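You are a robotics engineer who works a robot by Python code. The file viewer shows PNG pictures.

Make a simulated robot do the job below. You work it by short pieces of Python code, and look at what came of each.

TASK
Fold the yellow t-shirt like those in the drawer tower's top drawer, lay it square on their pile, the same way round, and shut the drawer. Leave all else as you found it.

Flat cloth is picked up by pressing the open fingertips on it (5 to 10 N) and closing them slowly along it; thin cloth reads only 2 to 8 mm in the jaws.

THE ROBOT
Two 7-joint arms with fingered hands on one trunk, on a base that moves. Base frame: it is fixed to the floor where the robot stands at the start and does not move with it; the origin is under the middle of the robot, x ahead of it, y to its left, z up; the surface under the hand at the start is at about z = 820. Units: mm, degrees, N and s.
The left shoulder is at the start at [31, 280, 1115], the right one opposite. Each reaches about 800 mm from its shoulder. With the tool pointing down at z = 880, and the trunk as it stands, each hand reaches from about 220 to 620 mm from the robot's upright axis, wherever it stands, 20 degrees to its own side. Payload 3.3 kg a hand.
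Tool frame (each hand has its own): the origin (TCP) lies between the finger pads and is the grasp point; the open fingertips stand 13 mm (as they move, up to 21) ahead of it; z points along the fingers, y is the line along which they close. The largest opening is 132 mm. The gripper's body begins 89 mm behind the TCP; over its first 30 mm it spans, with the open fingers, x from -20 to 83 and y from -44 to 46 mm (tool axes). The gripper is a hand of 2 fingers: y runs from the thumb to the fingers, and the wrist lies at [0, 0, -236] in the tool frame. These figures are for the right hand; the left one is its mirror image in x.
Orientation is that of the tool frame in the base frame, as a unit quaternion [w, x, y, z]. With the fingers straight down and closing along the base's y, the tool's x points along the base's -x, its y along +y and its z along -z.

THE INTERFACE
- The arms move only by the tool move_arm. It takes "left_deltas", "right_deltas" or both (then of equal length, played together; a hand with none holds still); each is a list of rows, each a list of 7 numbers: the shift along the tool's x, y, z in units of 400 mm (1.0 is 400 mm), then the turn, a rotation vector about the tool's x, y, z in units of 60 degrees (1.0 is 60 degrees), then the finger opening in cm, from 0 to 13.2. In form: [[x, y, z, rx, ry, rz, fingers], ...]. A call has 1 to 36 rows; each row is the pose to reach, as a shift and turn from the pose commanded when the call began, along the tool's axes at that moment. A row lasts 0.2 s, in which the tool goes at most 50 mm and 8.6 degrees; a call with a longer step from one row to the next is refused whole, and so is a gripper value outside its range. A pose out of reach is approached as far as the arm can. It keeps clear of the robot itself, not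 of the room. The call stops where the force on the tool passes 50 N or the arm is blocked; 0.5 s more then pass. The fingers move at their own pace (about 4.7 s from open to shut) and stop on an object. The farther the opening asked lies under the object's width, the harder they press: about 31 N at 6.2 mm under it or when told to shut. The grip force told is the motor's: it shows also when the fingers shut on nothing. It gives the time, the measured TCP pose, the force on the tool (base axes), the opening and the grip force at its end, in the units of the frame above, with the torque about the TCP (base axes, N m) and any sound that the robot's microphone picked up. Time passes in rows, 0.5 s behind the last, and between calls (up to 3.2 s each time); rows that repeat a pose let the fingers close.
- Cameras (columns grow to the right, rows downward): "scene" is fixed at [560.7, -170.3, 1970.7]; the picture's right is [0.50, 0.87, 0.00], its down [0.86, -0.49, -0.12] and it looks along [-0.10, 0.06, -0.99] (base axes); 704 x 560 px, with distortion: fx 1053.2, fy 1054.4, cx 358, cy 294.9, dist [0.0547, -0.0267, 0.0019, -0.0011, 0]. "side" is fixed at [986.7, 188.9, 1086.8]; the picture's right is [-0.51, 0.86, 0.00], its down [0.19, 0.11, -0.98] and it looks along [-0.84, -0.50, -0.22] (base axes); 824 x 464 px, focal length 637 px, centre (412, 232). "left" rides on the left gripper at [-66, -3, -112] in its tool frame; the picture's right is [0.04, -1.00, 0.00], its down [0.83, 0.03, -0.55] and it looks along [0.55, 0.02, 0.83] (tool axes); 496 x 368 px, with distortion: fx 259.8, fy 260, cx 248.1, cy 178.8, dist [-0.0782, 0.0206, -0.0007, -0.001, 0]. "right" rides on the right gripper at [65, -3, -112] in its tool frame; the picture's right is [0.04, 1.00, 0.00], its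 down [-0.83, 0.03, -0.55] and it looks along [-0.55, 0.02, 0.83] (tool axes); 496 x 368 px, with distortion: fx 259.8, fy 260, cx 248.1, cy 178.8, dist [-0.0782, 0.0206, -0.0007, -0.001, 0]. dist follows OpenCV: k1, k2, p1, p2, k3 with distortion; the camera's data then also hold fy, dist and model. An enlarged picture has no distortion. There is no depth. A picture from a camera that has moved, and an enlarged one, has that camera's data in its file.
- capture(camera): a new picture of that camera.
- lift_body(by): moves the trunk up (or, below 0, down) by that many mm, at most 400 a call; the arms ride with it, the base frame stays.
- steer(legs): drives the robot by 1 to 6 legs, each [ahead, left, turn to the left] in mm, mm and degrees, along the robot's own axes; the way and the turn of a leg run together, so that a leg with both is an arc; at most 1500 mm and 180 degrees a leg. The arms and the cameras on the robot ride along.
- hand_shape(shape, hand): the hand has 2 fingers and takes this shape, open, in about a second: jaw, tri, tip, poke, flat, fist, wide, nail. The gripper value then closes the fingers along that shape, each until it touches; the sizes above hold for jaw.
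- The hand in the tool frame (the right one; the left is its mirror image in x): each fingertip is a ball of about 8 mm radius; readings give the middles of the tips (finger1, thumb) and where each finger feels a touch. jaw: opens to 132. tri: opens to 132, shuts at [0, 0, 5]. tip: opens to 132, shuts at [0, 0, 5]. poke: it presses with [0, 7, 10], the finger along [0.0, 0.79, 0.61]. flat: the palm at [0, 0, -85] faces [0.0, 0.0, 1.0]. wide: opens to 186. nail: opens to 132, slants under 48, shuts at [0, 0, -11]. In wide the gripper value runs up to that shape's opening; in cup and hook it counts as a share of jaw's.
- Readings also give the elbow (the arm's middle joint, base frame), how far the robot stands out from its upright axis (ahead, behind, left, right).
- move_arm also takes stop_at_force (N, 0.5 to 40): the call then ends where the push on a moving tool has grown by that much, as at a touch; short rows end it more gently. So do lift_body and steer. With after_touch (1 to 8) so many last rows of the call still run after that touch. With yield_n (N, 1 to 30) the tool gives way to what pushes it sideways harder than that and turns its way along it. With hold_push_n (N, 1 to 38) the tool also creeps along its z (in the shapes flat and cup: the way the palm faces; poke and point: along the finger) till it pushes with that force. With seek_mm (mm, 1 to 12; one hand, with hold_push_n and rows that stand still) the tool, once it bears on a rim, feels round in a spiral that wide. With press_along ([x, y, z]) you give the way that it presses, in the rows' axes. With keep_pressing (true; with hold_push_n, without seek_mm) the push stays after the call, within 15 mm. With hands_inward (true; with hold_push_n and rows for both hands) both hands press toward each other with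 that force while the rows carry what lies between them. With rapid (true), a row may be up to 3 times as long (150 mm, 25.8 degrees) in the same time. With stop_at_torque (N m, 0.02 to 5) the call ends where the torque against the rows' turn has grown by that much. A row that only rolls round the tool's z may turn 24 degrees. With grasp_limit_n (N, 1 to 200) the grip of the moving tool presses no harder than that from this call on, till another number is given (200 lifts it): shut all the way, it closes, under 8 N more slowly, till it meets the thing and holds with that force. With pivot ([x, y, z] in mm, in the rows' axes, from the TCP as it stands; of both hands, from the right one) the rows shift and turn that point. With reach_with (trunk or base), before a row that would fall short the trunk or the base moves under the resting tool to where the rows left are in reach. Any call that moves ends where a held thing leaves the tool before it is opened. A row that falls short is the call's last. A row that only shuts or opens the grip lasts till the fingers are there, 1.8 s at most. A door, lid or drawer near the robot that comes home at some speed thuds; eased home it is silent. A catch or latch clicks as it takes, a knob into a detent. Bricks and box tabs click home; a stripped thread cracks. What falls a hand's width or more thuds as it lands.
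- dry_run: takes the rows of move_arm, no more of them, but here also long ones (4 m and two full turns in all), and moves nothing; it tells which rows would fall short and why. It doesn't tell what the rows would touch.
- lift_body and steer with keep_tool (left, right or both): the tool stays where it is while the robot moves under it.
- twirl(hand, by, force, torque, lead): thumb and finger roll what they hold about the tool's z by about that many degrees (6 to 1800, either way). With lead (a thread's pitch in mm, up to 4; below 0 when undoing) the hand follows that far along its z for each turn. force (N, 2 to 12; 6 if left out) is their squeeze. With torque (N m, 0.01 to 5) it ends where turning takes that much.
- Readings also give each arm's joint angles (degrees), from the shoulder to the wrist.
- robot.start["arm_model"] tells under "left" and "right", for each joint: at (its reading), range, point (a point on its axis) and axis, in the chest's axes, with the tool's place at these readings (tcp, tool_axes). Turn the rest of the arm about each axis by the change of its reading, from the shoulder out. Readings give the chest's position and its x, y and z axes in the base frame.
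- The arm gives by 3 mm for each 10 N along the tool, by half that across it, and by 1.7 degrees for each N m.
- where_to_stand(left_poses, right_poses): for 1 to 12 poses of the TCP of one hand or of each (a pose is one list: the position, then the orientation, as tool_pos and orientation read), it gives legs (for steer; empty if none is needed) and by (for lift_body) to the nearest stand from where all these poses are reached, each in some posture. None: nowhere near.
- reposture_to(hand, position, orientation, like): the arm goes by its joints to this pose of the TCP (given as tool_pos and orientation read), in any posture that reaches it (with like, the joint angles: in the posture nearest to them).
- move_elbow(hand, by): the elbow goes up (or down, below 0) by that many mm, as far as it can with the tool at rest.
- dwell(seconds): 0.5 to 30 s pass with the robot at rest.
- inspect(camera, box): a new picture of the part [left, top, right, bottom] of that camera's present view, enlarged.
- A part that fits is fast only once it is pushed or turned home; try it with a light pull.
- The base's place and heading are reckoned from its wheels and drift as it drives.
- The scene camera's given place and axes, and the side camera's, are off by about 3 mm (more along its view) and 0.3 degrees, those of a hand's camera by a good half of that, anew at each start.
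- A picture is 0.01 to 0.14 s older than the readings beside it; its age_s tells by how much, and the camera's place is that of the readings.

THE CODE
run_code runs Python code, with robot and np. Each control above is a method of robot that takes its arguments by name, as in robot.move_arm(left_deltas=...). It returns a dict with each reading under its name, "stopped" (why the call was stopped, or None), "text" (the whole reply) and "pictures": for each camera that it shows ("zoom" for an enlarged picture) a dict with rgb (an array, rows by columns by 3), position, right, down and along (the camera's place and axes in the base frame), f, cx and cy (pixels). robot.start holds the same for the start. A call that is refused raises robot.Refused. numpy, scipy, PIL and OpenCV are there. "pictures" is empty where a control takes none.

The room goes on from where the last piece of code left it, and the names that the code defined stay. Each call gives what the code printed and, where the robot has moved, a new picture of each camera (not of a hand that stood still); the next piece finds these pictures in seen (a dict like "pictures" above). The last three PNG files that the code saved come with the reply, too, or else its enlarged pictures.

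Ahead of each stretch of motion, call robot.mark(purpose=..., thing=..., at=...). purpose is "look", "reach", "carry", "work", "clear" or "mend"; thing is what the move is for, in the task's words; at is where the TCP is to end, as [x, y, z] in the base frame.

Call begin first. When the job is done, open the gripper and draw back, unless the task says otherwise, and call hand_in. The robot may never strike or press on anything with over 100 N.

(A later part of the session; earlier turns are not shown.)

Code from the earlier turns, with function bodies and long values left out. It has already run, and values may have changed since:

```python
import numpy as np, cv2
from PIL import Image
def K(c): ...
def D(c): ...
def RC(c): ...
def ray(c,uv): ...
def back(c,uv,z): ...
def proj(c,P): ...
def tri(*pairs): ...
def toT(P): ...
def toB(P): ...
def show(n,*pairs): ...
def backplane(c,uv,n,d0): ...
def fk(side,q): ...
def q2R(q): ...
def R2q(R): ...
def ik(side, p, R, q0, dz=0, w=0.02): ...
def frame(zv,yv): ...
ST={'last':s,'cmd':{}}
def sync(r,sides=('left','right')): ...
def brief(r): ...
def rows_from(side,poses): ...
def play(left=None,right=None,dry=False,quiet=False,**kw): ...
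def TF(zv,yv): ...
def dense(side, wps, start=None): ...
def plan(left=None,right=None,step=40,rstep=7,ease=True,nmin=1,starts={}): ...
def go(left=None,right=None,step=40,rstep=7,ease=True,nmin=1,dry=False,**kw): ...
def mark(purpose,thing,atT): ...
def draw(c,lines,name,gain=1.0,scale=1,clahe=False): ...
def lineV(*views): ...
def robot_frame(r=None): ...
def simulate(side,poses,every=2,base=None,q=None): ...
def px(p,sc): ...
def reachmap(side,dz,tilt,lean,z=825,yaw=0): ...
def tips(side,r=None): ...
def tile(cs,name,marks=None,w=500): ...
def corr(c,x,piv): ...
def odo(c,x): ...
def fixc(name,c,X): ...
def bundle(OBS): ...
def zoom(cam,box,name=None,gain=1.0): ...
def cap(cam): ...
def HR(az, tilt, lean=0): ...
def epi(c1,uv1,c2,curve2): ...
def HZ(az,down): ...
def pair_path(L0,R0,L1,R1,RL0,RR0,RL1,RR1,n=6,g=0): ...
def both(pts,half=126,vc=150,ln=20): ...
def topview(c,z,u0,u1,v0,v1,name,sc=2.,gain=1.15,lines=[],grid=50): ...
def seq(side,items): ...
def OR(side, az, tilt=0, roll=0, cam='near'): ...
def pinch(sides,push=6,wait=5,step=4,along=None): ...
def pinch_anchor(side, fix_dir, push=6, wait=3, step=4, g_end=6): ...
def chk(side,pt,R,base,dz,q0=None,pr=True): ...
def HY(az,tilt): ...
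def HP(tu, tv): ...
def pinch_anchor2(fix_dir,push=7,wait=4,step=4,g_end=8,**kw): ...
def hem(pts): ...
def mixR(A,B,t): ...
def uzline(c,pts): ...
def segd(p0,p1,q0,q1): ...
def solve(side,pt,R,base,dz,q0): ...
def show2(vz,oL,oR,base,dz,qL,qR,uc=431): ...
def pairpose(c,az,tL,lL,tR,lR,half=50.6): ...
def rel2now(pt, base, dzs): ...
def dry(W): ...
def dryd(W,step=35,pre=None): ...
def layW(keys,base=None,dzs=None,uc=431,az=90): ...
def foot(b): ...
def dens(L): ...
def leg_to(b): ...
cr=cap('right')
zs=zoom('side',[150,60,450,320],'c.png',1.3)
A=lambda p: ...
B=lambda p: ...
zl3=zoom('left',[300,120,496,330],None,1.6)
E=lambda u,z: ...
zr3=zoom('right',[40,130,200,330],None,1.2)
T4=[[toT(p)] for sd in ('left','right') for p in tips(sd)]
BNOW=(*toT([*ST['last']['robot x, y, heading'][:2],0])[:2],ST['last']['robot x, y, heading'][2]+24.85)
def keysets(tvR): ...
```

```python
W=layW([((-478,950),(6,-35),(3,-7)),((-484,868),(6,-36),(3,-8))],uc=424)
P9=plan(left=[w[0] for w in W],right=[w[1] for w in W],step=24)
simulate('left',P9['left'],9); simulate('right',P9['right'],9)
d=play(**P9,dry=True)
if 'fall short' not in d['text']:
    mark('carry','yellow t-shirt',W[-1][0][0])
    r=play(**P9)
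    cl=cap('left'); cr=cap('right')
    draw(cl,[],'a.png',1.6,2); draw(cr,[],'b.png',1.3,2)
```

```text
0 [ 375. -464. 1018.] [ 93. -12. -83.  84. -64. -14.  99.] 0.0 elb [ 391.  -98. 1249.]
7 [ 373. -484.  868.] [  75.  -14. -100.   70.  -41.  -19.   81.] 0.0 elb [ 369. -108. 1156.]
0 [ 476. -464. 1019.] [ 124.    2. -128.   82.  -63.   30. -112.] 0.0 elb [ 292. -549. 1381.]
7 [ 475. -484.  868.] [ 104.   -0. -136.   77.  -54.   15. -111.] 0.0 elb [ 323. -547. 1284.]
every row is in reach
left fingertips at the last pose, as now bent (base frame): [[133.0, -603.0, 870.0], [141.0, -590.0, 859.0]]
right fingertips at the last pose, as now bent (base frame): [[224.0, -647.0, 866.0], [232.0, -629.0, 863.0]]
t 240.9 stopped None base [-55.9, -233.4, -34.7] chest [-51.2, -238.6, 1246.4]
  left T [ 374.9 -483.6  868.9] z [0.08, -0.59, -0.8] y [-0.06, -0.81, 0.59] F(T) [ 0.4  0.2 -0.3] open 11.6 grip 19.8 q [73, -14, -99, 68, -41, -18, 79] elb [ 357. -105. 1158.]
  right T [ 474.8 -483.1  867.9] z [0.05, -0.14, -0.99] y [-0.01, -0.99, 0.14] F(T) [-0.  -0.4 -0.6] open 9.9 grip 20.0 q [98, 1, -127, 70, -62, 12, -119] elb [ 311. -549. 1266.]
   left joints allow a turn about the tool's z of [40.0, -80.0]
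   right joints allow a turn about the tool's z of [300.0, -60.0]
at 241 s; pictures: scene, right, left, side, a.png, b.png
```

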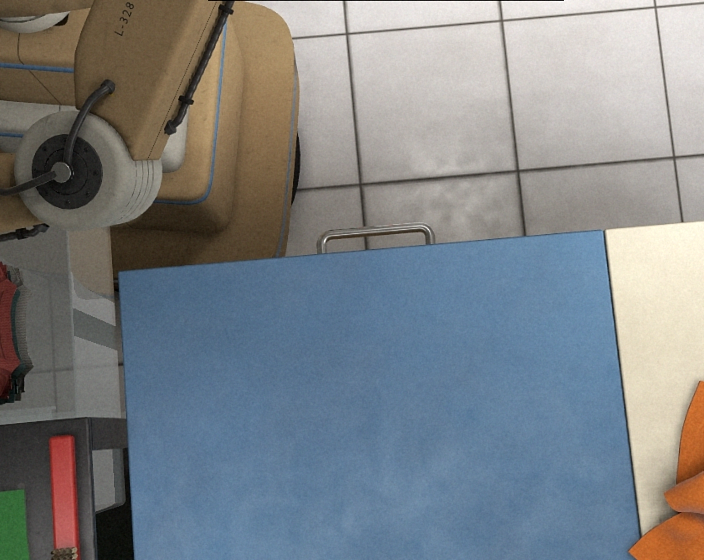

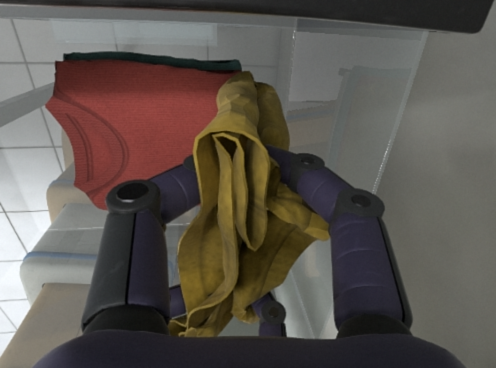

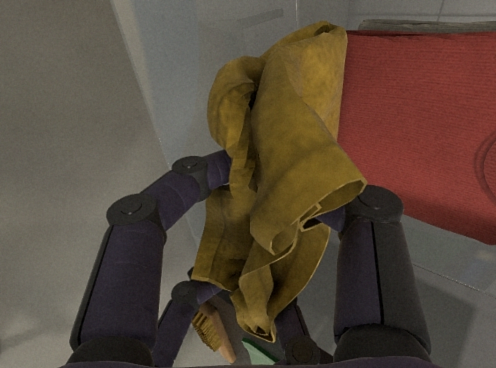

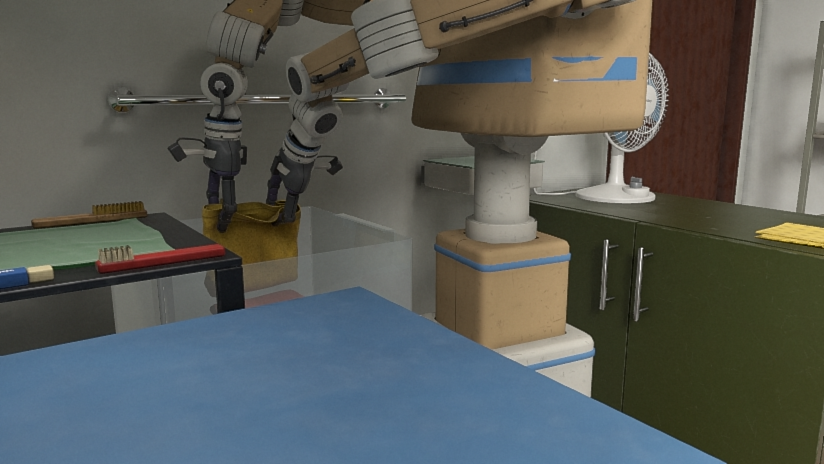

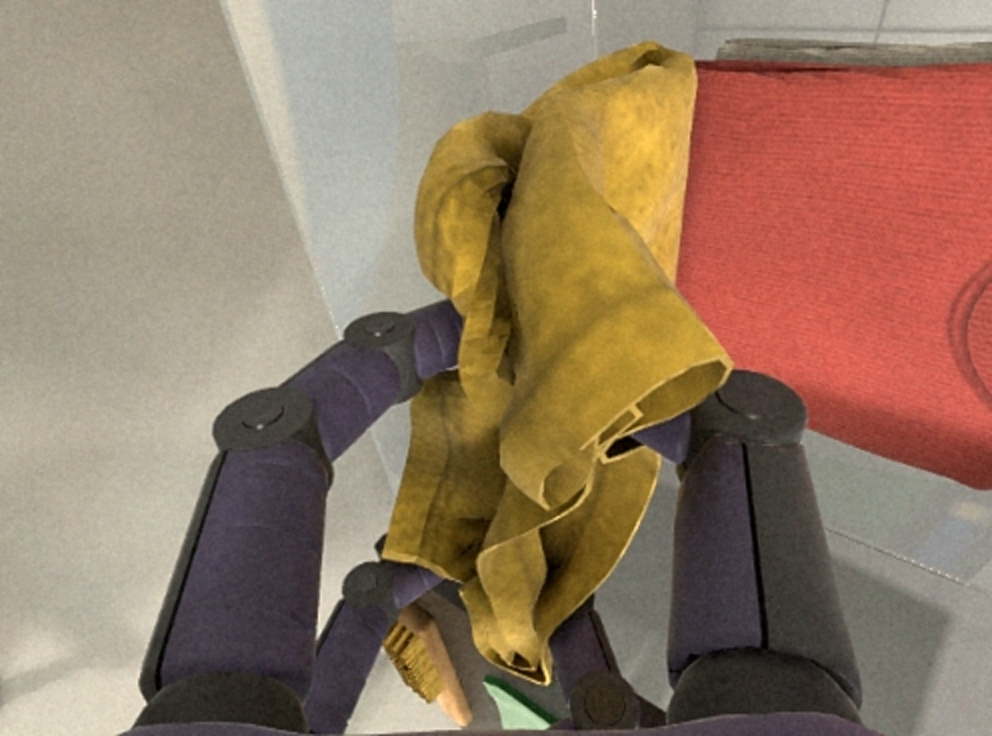

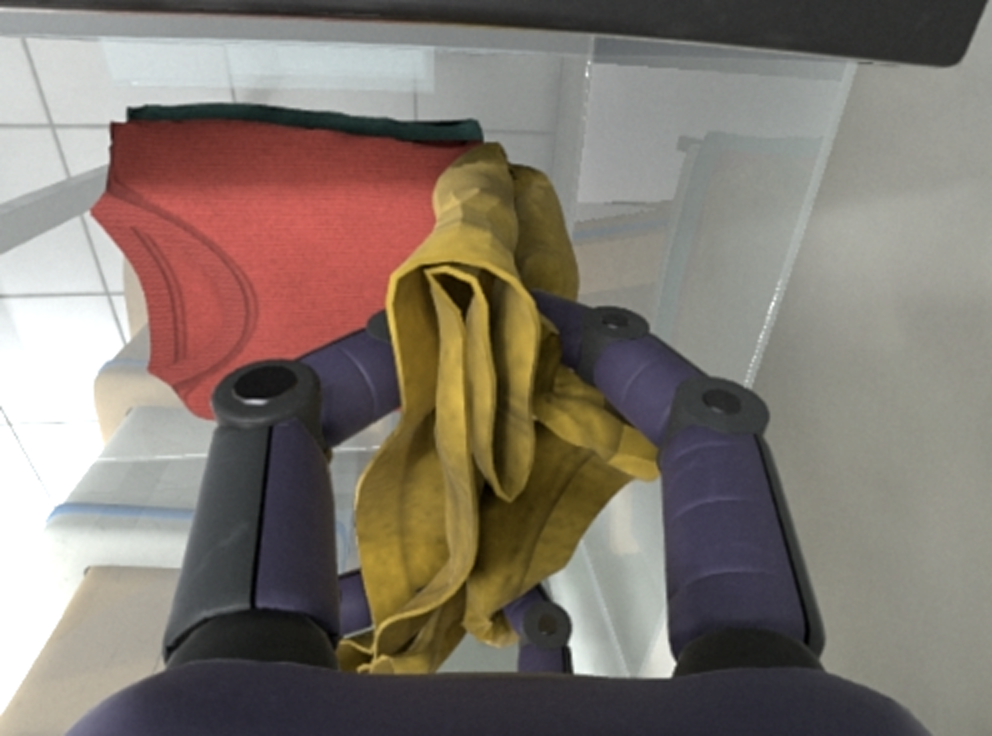

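```python
W=layW([((-478,857),(6,-36),(3,-8)),((-456,849),(5,-36),(4,-8)),((-422,829),(3,-34),(6,-7)),((-400,808),(2,-31),(9,-5))],uc=424)
P10=plan(left=[w[0] for w in W],right=[w[1] for w in W],step=13)
d=play(**P10,dry=True)
if 'fall short' not in d['text']:
    mark('carry','yellow t-shirt',W[-1][0][0])
    r=play(**P10)
    cl=cap('left'); cr=cap('right')
    rect=[[339,-325,718],[506,-325,718],[497,-499,720],[341,-499,720],[339,-325,718]]
    draw(cl,[dens(rect)],'a.png',1.6,2); draw(cr,[dens(rect)],'b.png',1.3,2)
    zs=zoom('side',[180,150,420,330],'c.png',1.4)
```

```text
every row is in reach
left fingertips at the last pose, as now bent (base frame): [[168.0, -527.0, 810.0], [176.0, -513.0, 800.0]]
right fingertips at the last pose, as now bent (base frame): [[260.0, -571.0, 806.0], [268.0, -553.0, 804.0]]
t 244.0 stopped None base [-55.8, -233.4, -34.7] chest [-50.8, -237.8, 1246.2]
  left T [ 374.7 -399.8  809.1] z [0.03, -0.51, -0.86] y [-0.02, -0.86, 0.51] F(T) [ 0.3  0.  -0.3] open 11.6 grip 19.9 q [69, -2, -103, 77, -40, -17, 78] elb [ 372.  -49. 1133.]
  right T [ 474.7 -399.3  808. ] z [0.16, -0.08, -0.98] y [-0.01, -1.0, 0.08] F(T) [-0.5 -0.7 -0.6] open 9.9 grip 20.4 q [88, -8, -127, 65, -56, 2, -112] elb [ 311. -503. 1217.]
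   left joints allow a turn about the tool's z of [130.0, -140.0]
   right joints allow a turn about the tool's z of [360.0, -70.0]
at 244 s; pictures: scene, right, left, side, a.png, b.png, c.png
```

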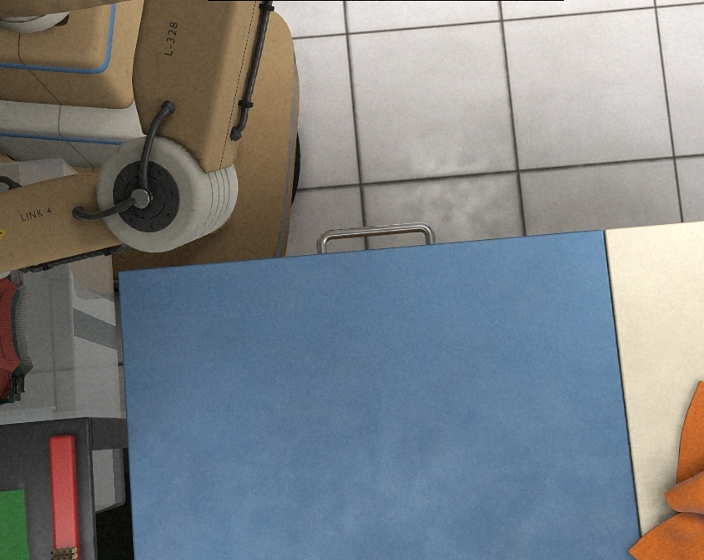

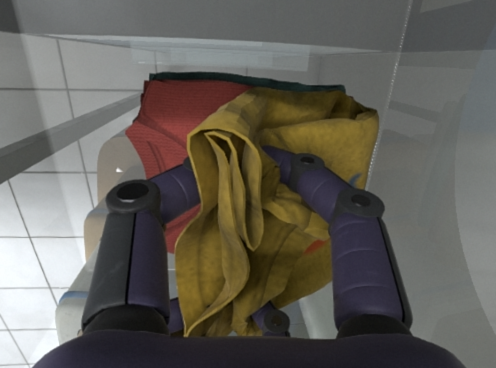

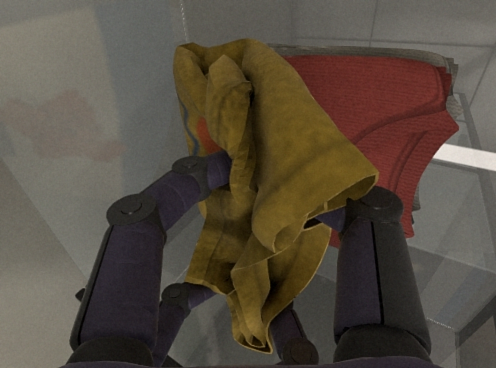

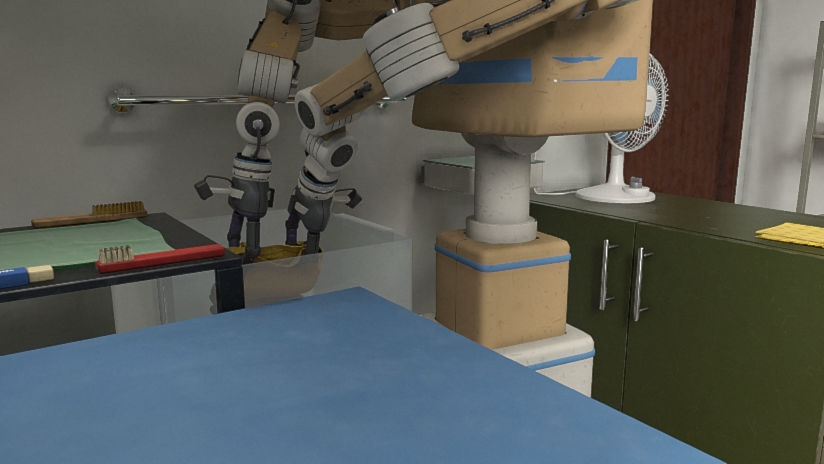

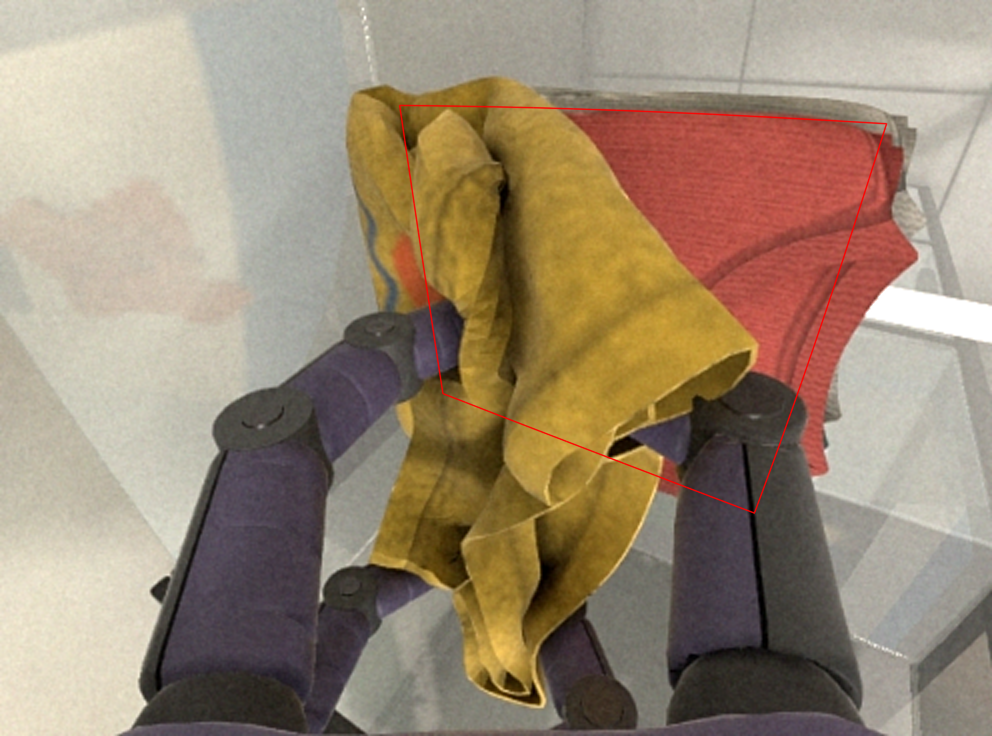

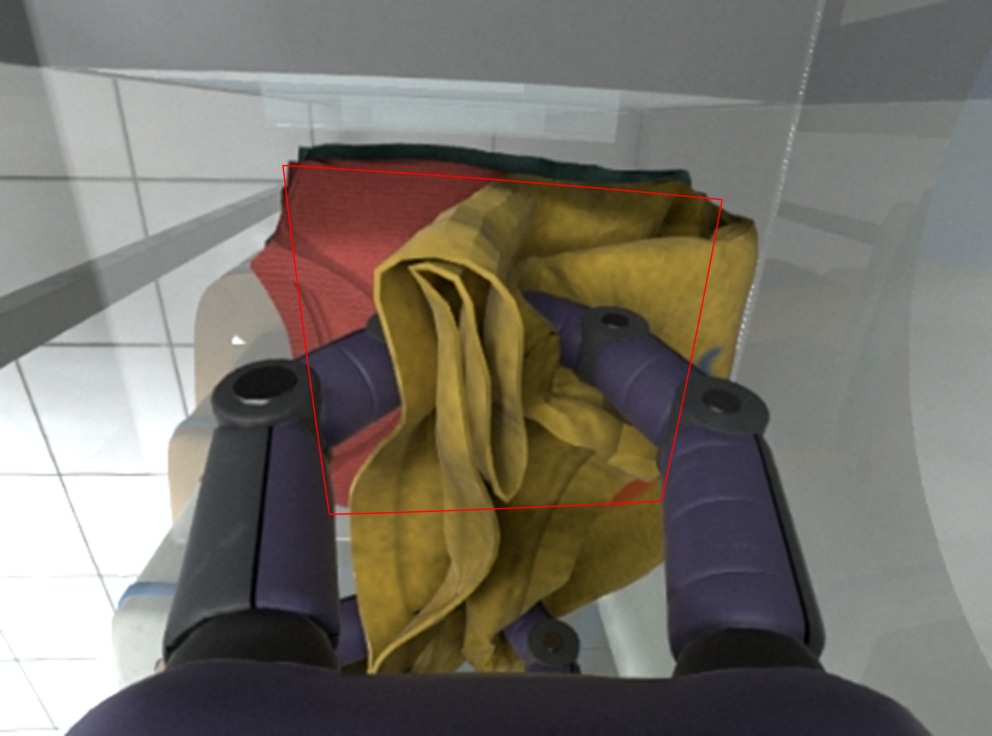

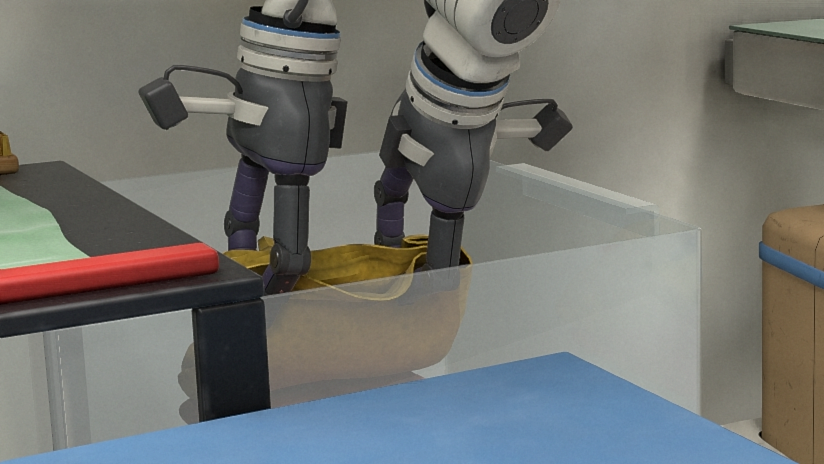

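```python
for z in (740,750,760):
    print(z,'near corner',toT(back(cl,px((352,95),2),z)),'near side',toT(back(cl,px((495,77),2),z)),'far corner',toT(back(cr,px((755,225),2),z)),'far side',toT(back(cr,px((680,183),2),z)),toT(back(cr,px((510,183),2),z)))
print('far corner',*[toT(x) if i==0 else x for i,x in enumerate(tri((cr,px((755,228),2)),(cl,px((402,428),2))))])
R2=[[339,-325],[506,-325],[497,-499],[341,-499],[339,-325]]
a=topview(cl,752,300,560,-560,-280,None,sc=2.4,gain=1.6,lines=[R2]); b=topview(cr,752,300,560,-560,-280,None,sc=2.4,gain=1.4,lines=[R2])
Image.fromarray(np.hstack([a,b])).save('a.png')
```

```text
740 near corner [ 334.  -505.1  740. ] near side [ 327.6 -438.5  740. ] far corner [ 490.3 -503.9  740. ] far side [ 504.6 -470.8  740. ] [ 502.7 -408.5  740. ]
750 near corner [ 332.3 -494.8  750. ] near side [ 326.4 -432.4  750. ] far corner [ 492.  -497.6  750. ] far side [ 505.5 -466.3  750. ] [ 503.8 -407.3  750. ]
760 near corner [ 330.7 -484.6  760. ] near side [ 325.1 -426.2  760. ] far corner [ 493.7 -491.4  760. ] far side [ 506.4 -461.8  760. ] [ 504.8 -406.1  760. ]
far corner [ 491.7 -494.7  758.3] [1.8, 1.8]
at 244 s; pictures: a.png
```

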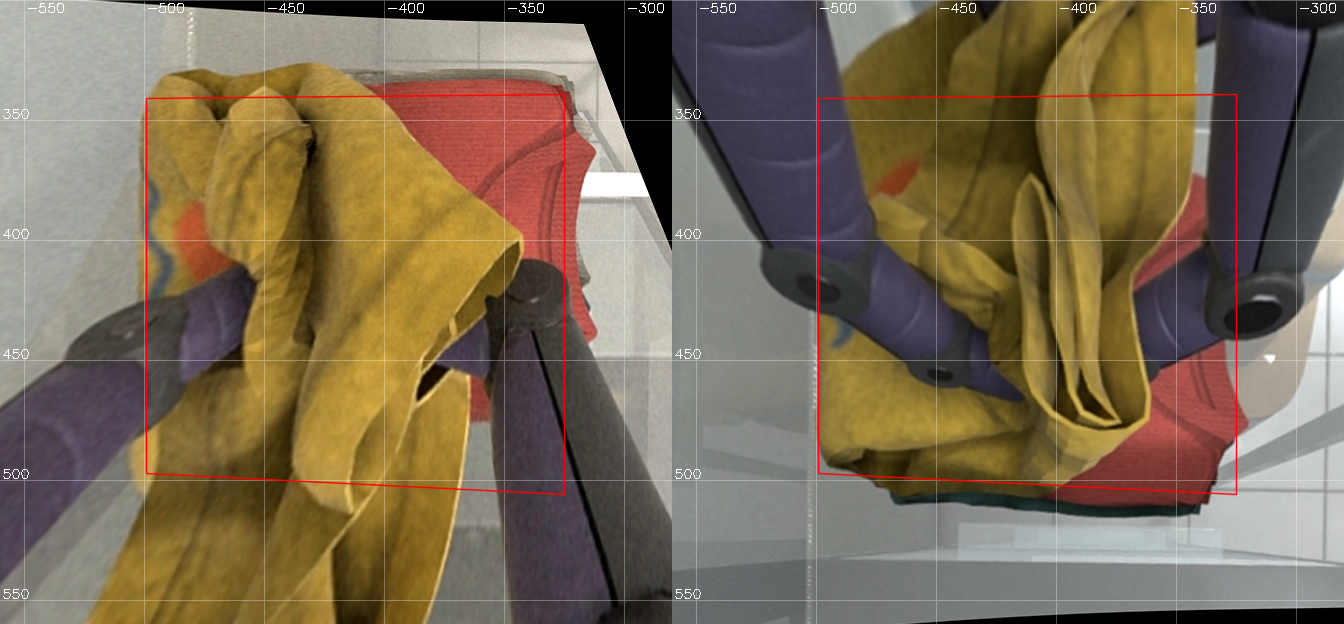

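```python
pR,RR_,_=ST['cmd']['right']
for nm,uv in (('low',(163,128)),('out',(139,92)),('top',(165,76))):
    P=backplane(zs,uv,RR_[:,1],float(pR@RR_[:,1])-3); print(nm,(RR_.T@(P-pR)).round())
W=layW([((-386,787),(1,-28),(11,-3))],uc=426)+layW([((-376,768),(1,-27),(12.5,-2))],uc=427)+layW([((-371,754),(1,-26),(13.5,-1))],uc=427.5)
for w in W:
    p,R,_=w[1]; print([ (p+toT(R@np.array(c))).round().tolist() for c in ((74,0,-96),(90,0,-118))])
P11=plan(left=[w[0] for w in W],right=[w[1] for w in W],step=11)
d=play(**P11,dry=True)
```

```text
low [  74.   -3. -109.]
out [  90.   -3. -130.]
top [  76.   -3. -140.]
[[531.0, -381.0, 895.0], [542.0, -380.0, 920.0]]
[[529.0, -373.0, 878.0], [540.0, -372.0, 903.0]]
[[528.0, -369.0, 865.0], [538.0, -369.0, 890.0]]
every row is in reach
left fingertips at the last pose, as now bent (base frame): [[184.0, -502.0, 756.0], [191.0, -487.0, 747.0]]
right fingertips at the last pose, as now bent (base frame): [[275.0, -546.0, 751.0], [284.0, -528.0, 750.0]]
at 244 s; pictures: scene, side
```

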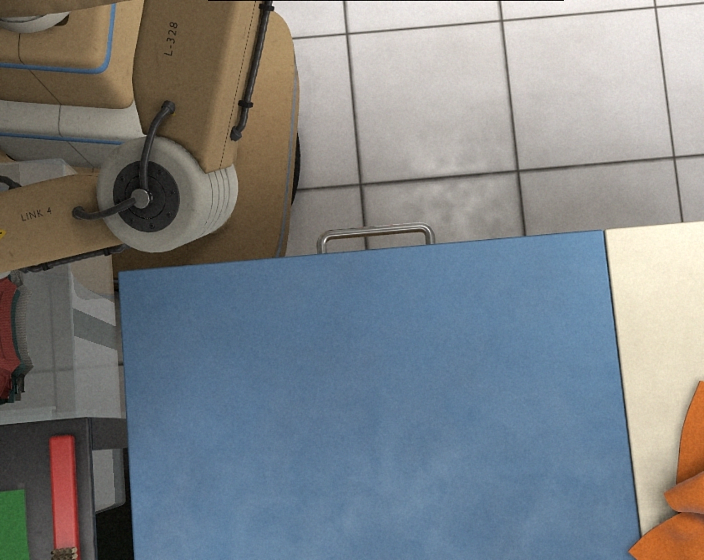

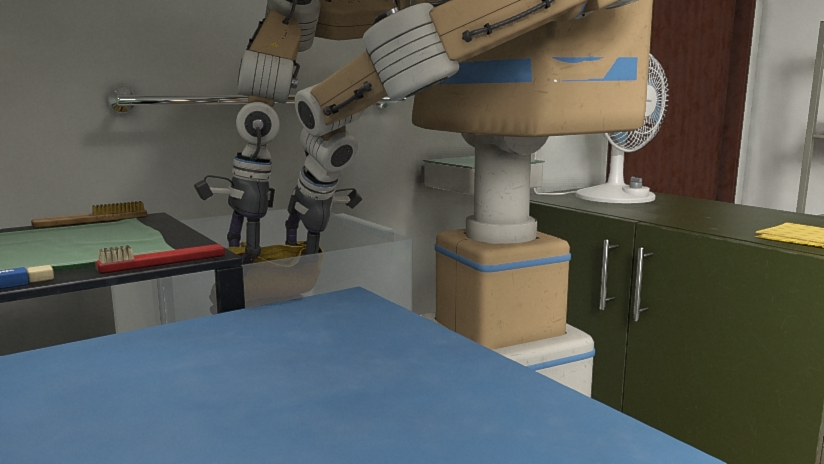

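```python
mark('carry','yellow t-shirt',W[-1][0][0])
r=play(**P11)
cl=cap('left'); cr=cap('right')
draw(cl,[dens(rect)],'a.png',1.6,2); draw(cr,[dens(rect)],'b.png',1.3,2)
a=topview(cl,752,300,560,-560,-280,None,sc=2.4,gain=1.6,lines=[R2]); b=topview(cr,752,300,560,-560,-280,None,sc=2.4,gain=1.4,lines=[R2])
Image.fromarray(np.hstack([a,b])).save('c.png')
```

```text
t 246.5 stopped None base [-55.9, -233.4, -34.7] chest [-51.0, -237.6, 1245.4]
  left T [ 378.1 -371.5  754.6] z [0.02, -0.44, -0.9] y [-0.01, -0.9, 0.44] F(T) [0.3 0.3 0.1] open 11.6 grip 19.8 q [65, -4, -107, 69, -39, -15, 74] elb [ 361.  -52. 1112.]
  right T [ 478.8 -371.2  754. ] z [0.23, -0.02, -0.97] y [-0.0, -1.0, 0.02] F(T) [-0.1 -0.5  1. ] open 10.1 grip 19.9 q [76, -8, -120, 56, -52, -10, -121] elb [ 299. -498. 1159.]
   left joints allow a turn about the tool's z of [120.0, -150.0]
   right joints allow a turn about the tool's z of [330.0, -70.0]
at 247 s; pictures: scene, right, left, side, a.png, b.png, c.png
```

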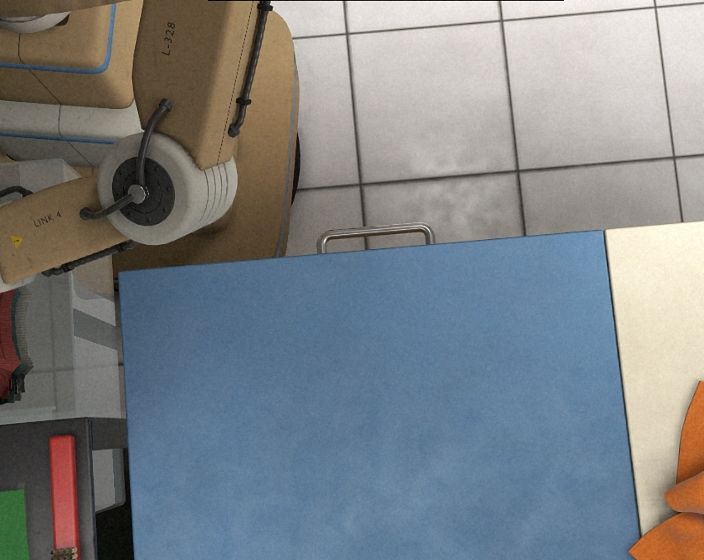

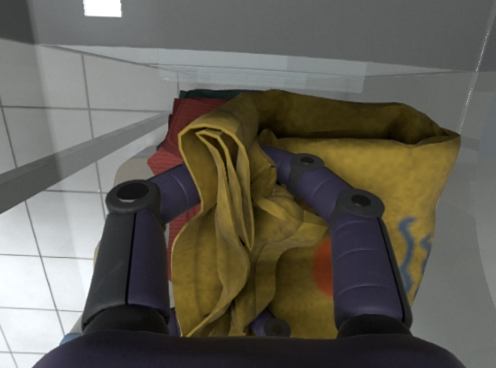

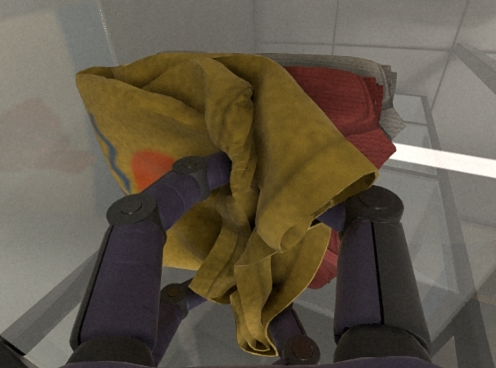

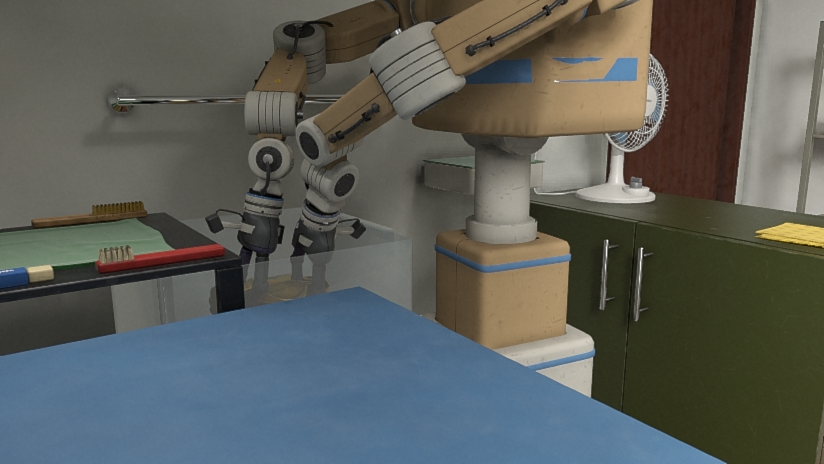

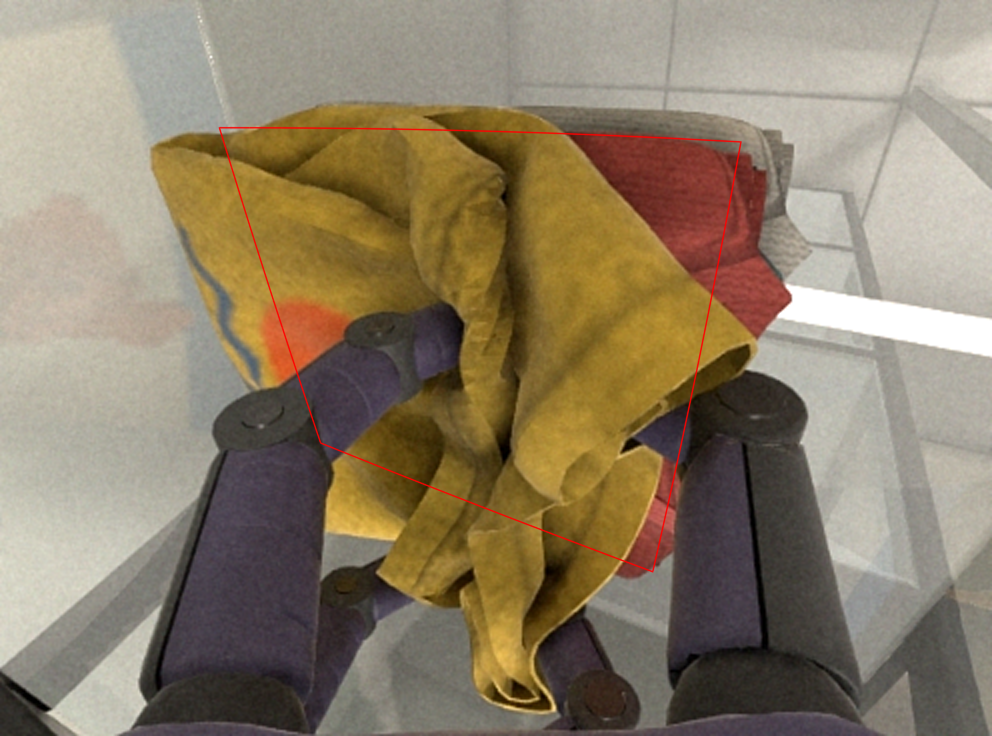

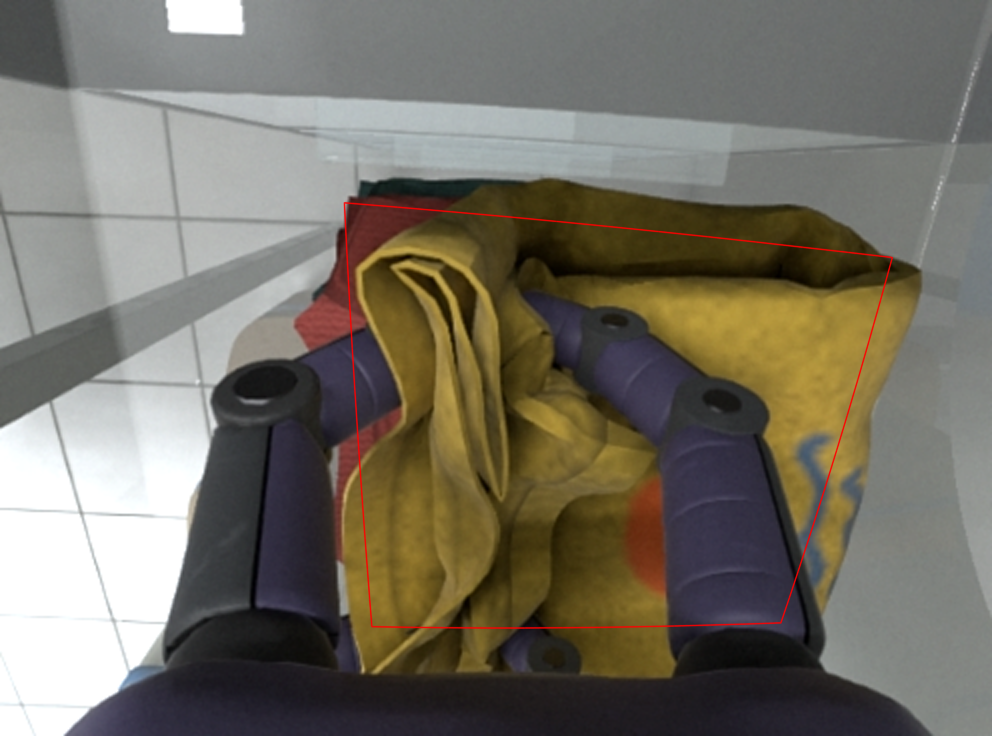

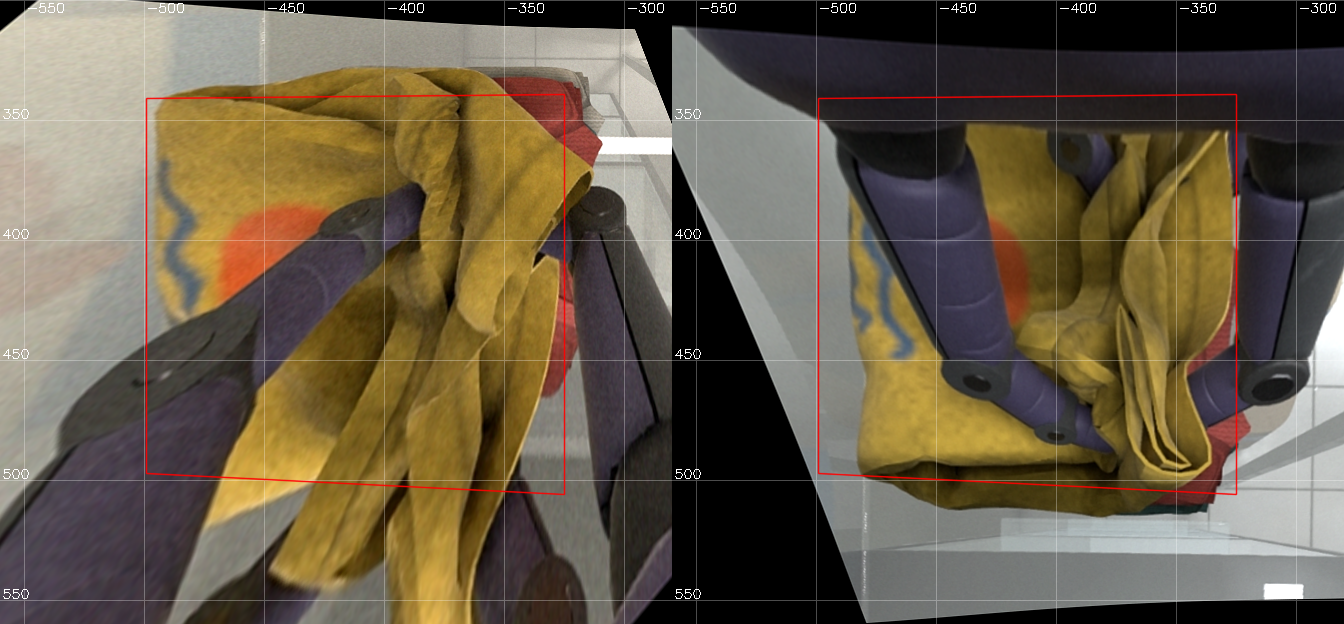

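```python
a={'left':[],'right':[]}
gs=[15,20,26,32,38,44,50,56,60,60]
for i,g in enumerate(gs):
    t=(i+1)/len(gs); extra=np.interp(i,[0,5,9],[0,2,11]); v=-371+(g-11)/2+extra
    a['left'].append((toB([377.5,v,754.5+11*t]),HP(1,-26+9*t),g))
    a['right'].append((toB([478,v,754+4*t]),HP(13.5,-1+8*t),g))
d=play(**a,dry=True)
if 'fall short' not in d['text']:
    mark('clear','yellow t-shirt',toT(a['left'][-1][0]))
    r=play(**a); print(toT(tips('left')),toT(tips('right')))
    cl=cap('left'); cr=cap('right')
    draw(cl,[dens(rect)],'a.png',1.6,2); draw(cr,[dens(rect)],'b.png',1.3,2)
```

```text
every row is in reach
left fingertips at the last pose, as now bent (base frame): [[199.0, -470.0, 766.0], [207.0, -454.0, 760.0]]
right fingertips at the last pose, as now bent (base frame): [[290.0, -514.0, 754.0], [299.0, -496.0, 755.0]]
t 251.2 stopped None base [-55.9, -233.4, -34.7] chest [-50.9, -237.8, 1245.4]
  left T [ 378.4 -335.6  765.4] z [0.02, -0.29, -0.96] y [0.0, -0.96, 0.29] F(T) [ 0.2 -0.  -0.1] open 59.2 grip 0.0 q [69, -4, -106, 72, -52, -16, 81] elb [ 369.  -56. 1130.]
  right T [ 478.8 -335.6  758. ] z [0.23, 0.12, -0.97] y [-0.0, -0.99, -0.12] F(T) [ 0.  -0.3 -0.2] open 59.7 grip 0.1 q [75, -6, -117, 59, -47, -9, -122] elb [ 298. -509. 1156.]
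   left joints allow a turn about the tool's z of [130.0, -130.0]
   right joints allow a turn about the tool's z of [290.0, -70.0]
[[ 379.1 -373.2  770.2]
 [ 378.8 -301.5  749.4]] [[ 479.2 -372.2  748.5]
 [ 479.7 -297.3  757.7]]
at 251 s; pictures: scene, right, left, side, a.png, b.png
```

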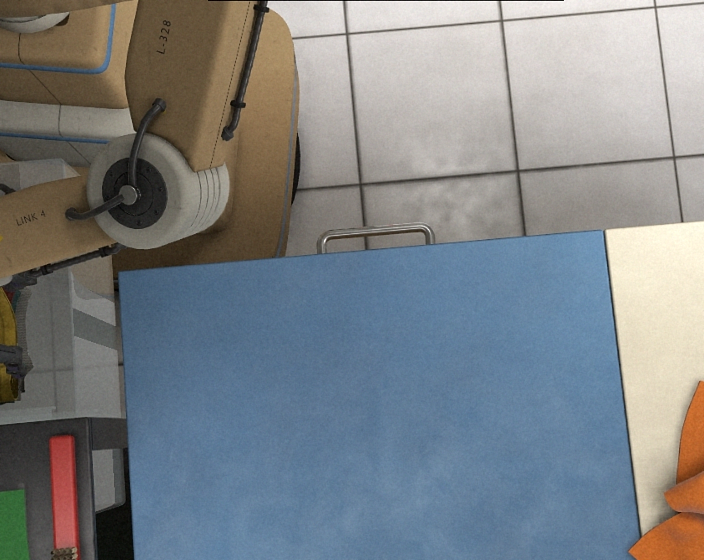

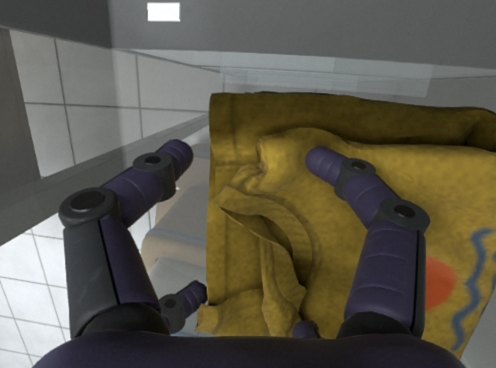

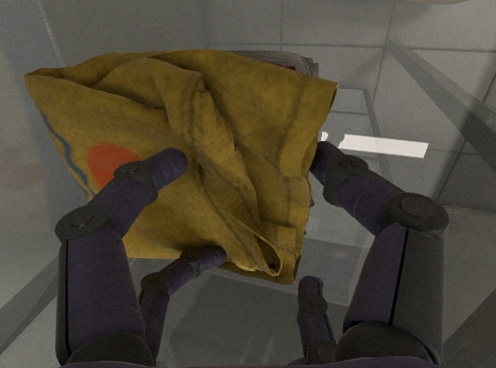

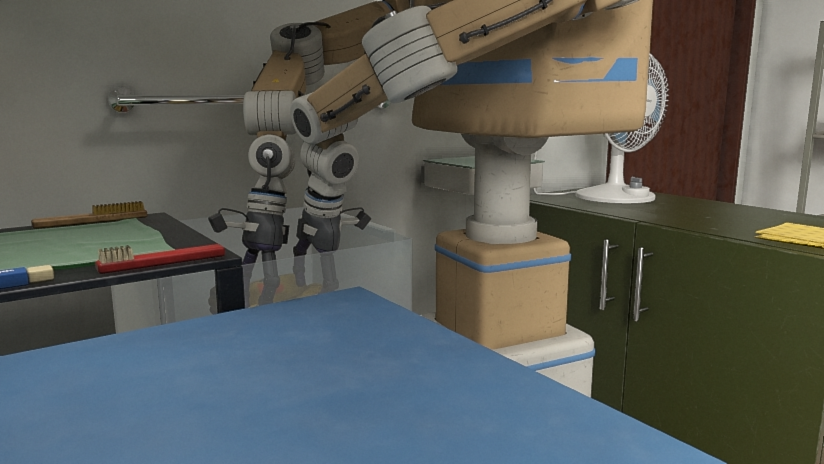

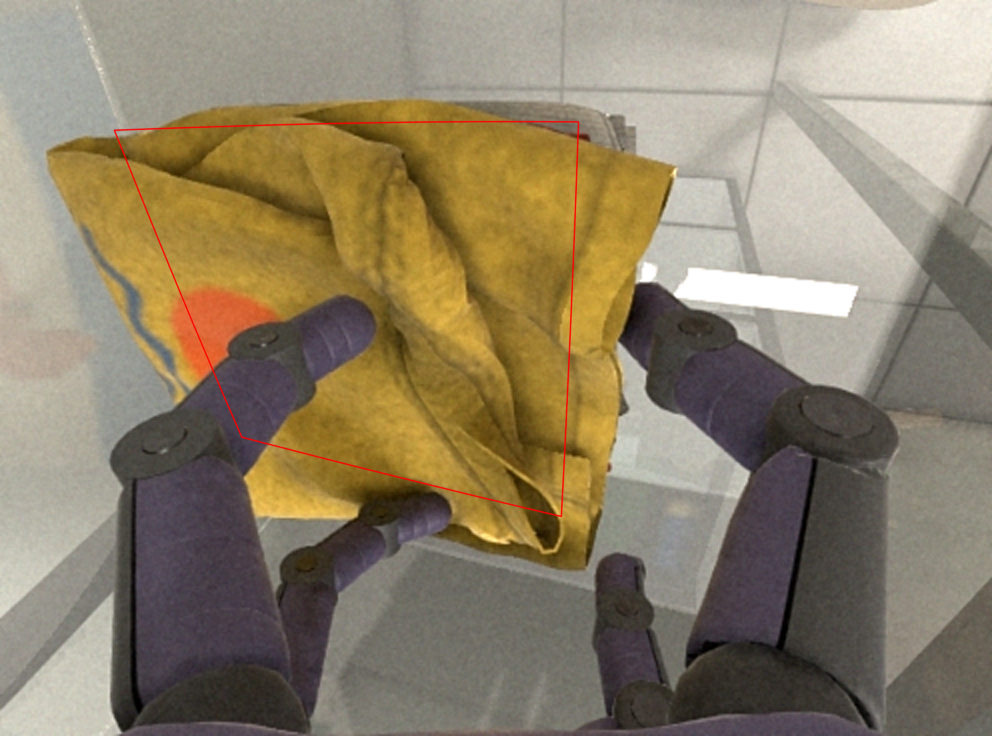

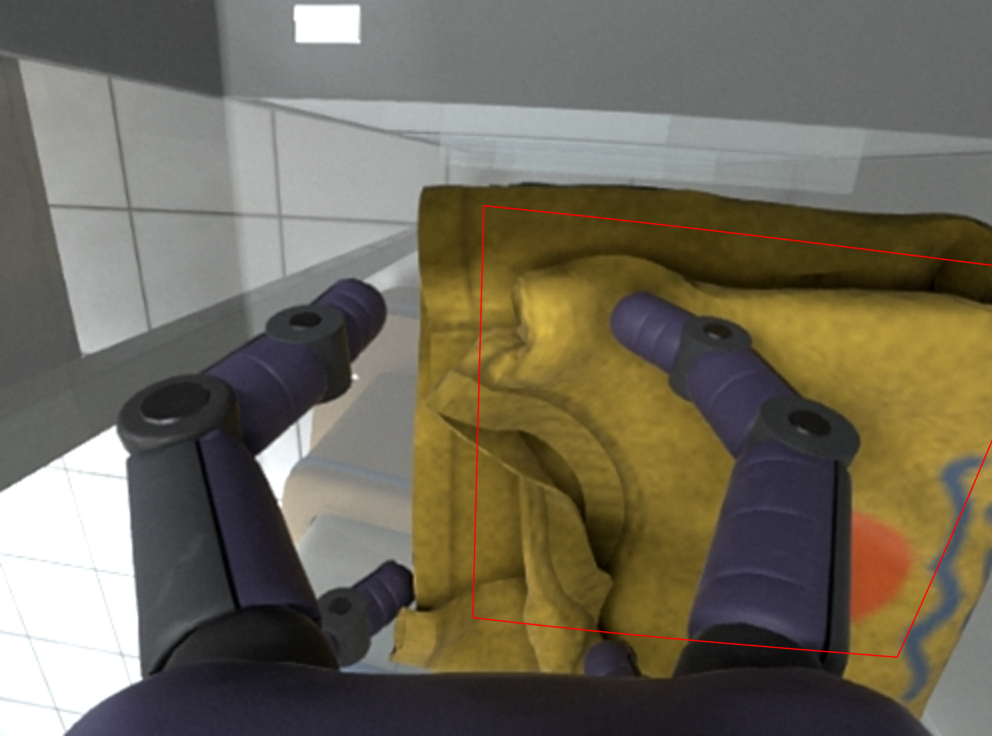

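```python
zl=zoom('left',[110,40,350,300],None,1.6); zr=zoom('right',[185,110,400,345],None,1.3)
draw(zl,[],'a.png',1.8,2); draw(zr,[],'b.png',1.5,2)
a=topview(cl,750,300,560,-530,-270,None,sc=2.6,gain=1.7,lines=[R2]); b=topview(cr,745,300,560,-530,-270,None,sc=2.6,gain=1.5,lines=[R2])
Image.fromarray(np.hstack([a,b])).save('c.png')
```

```text
at 251 s; pictures: a.png, b.png, c.png
```

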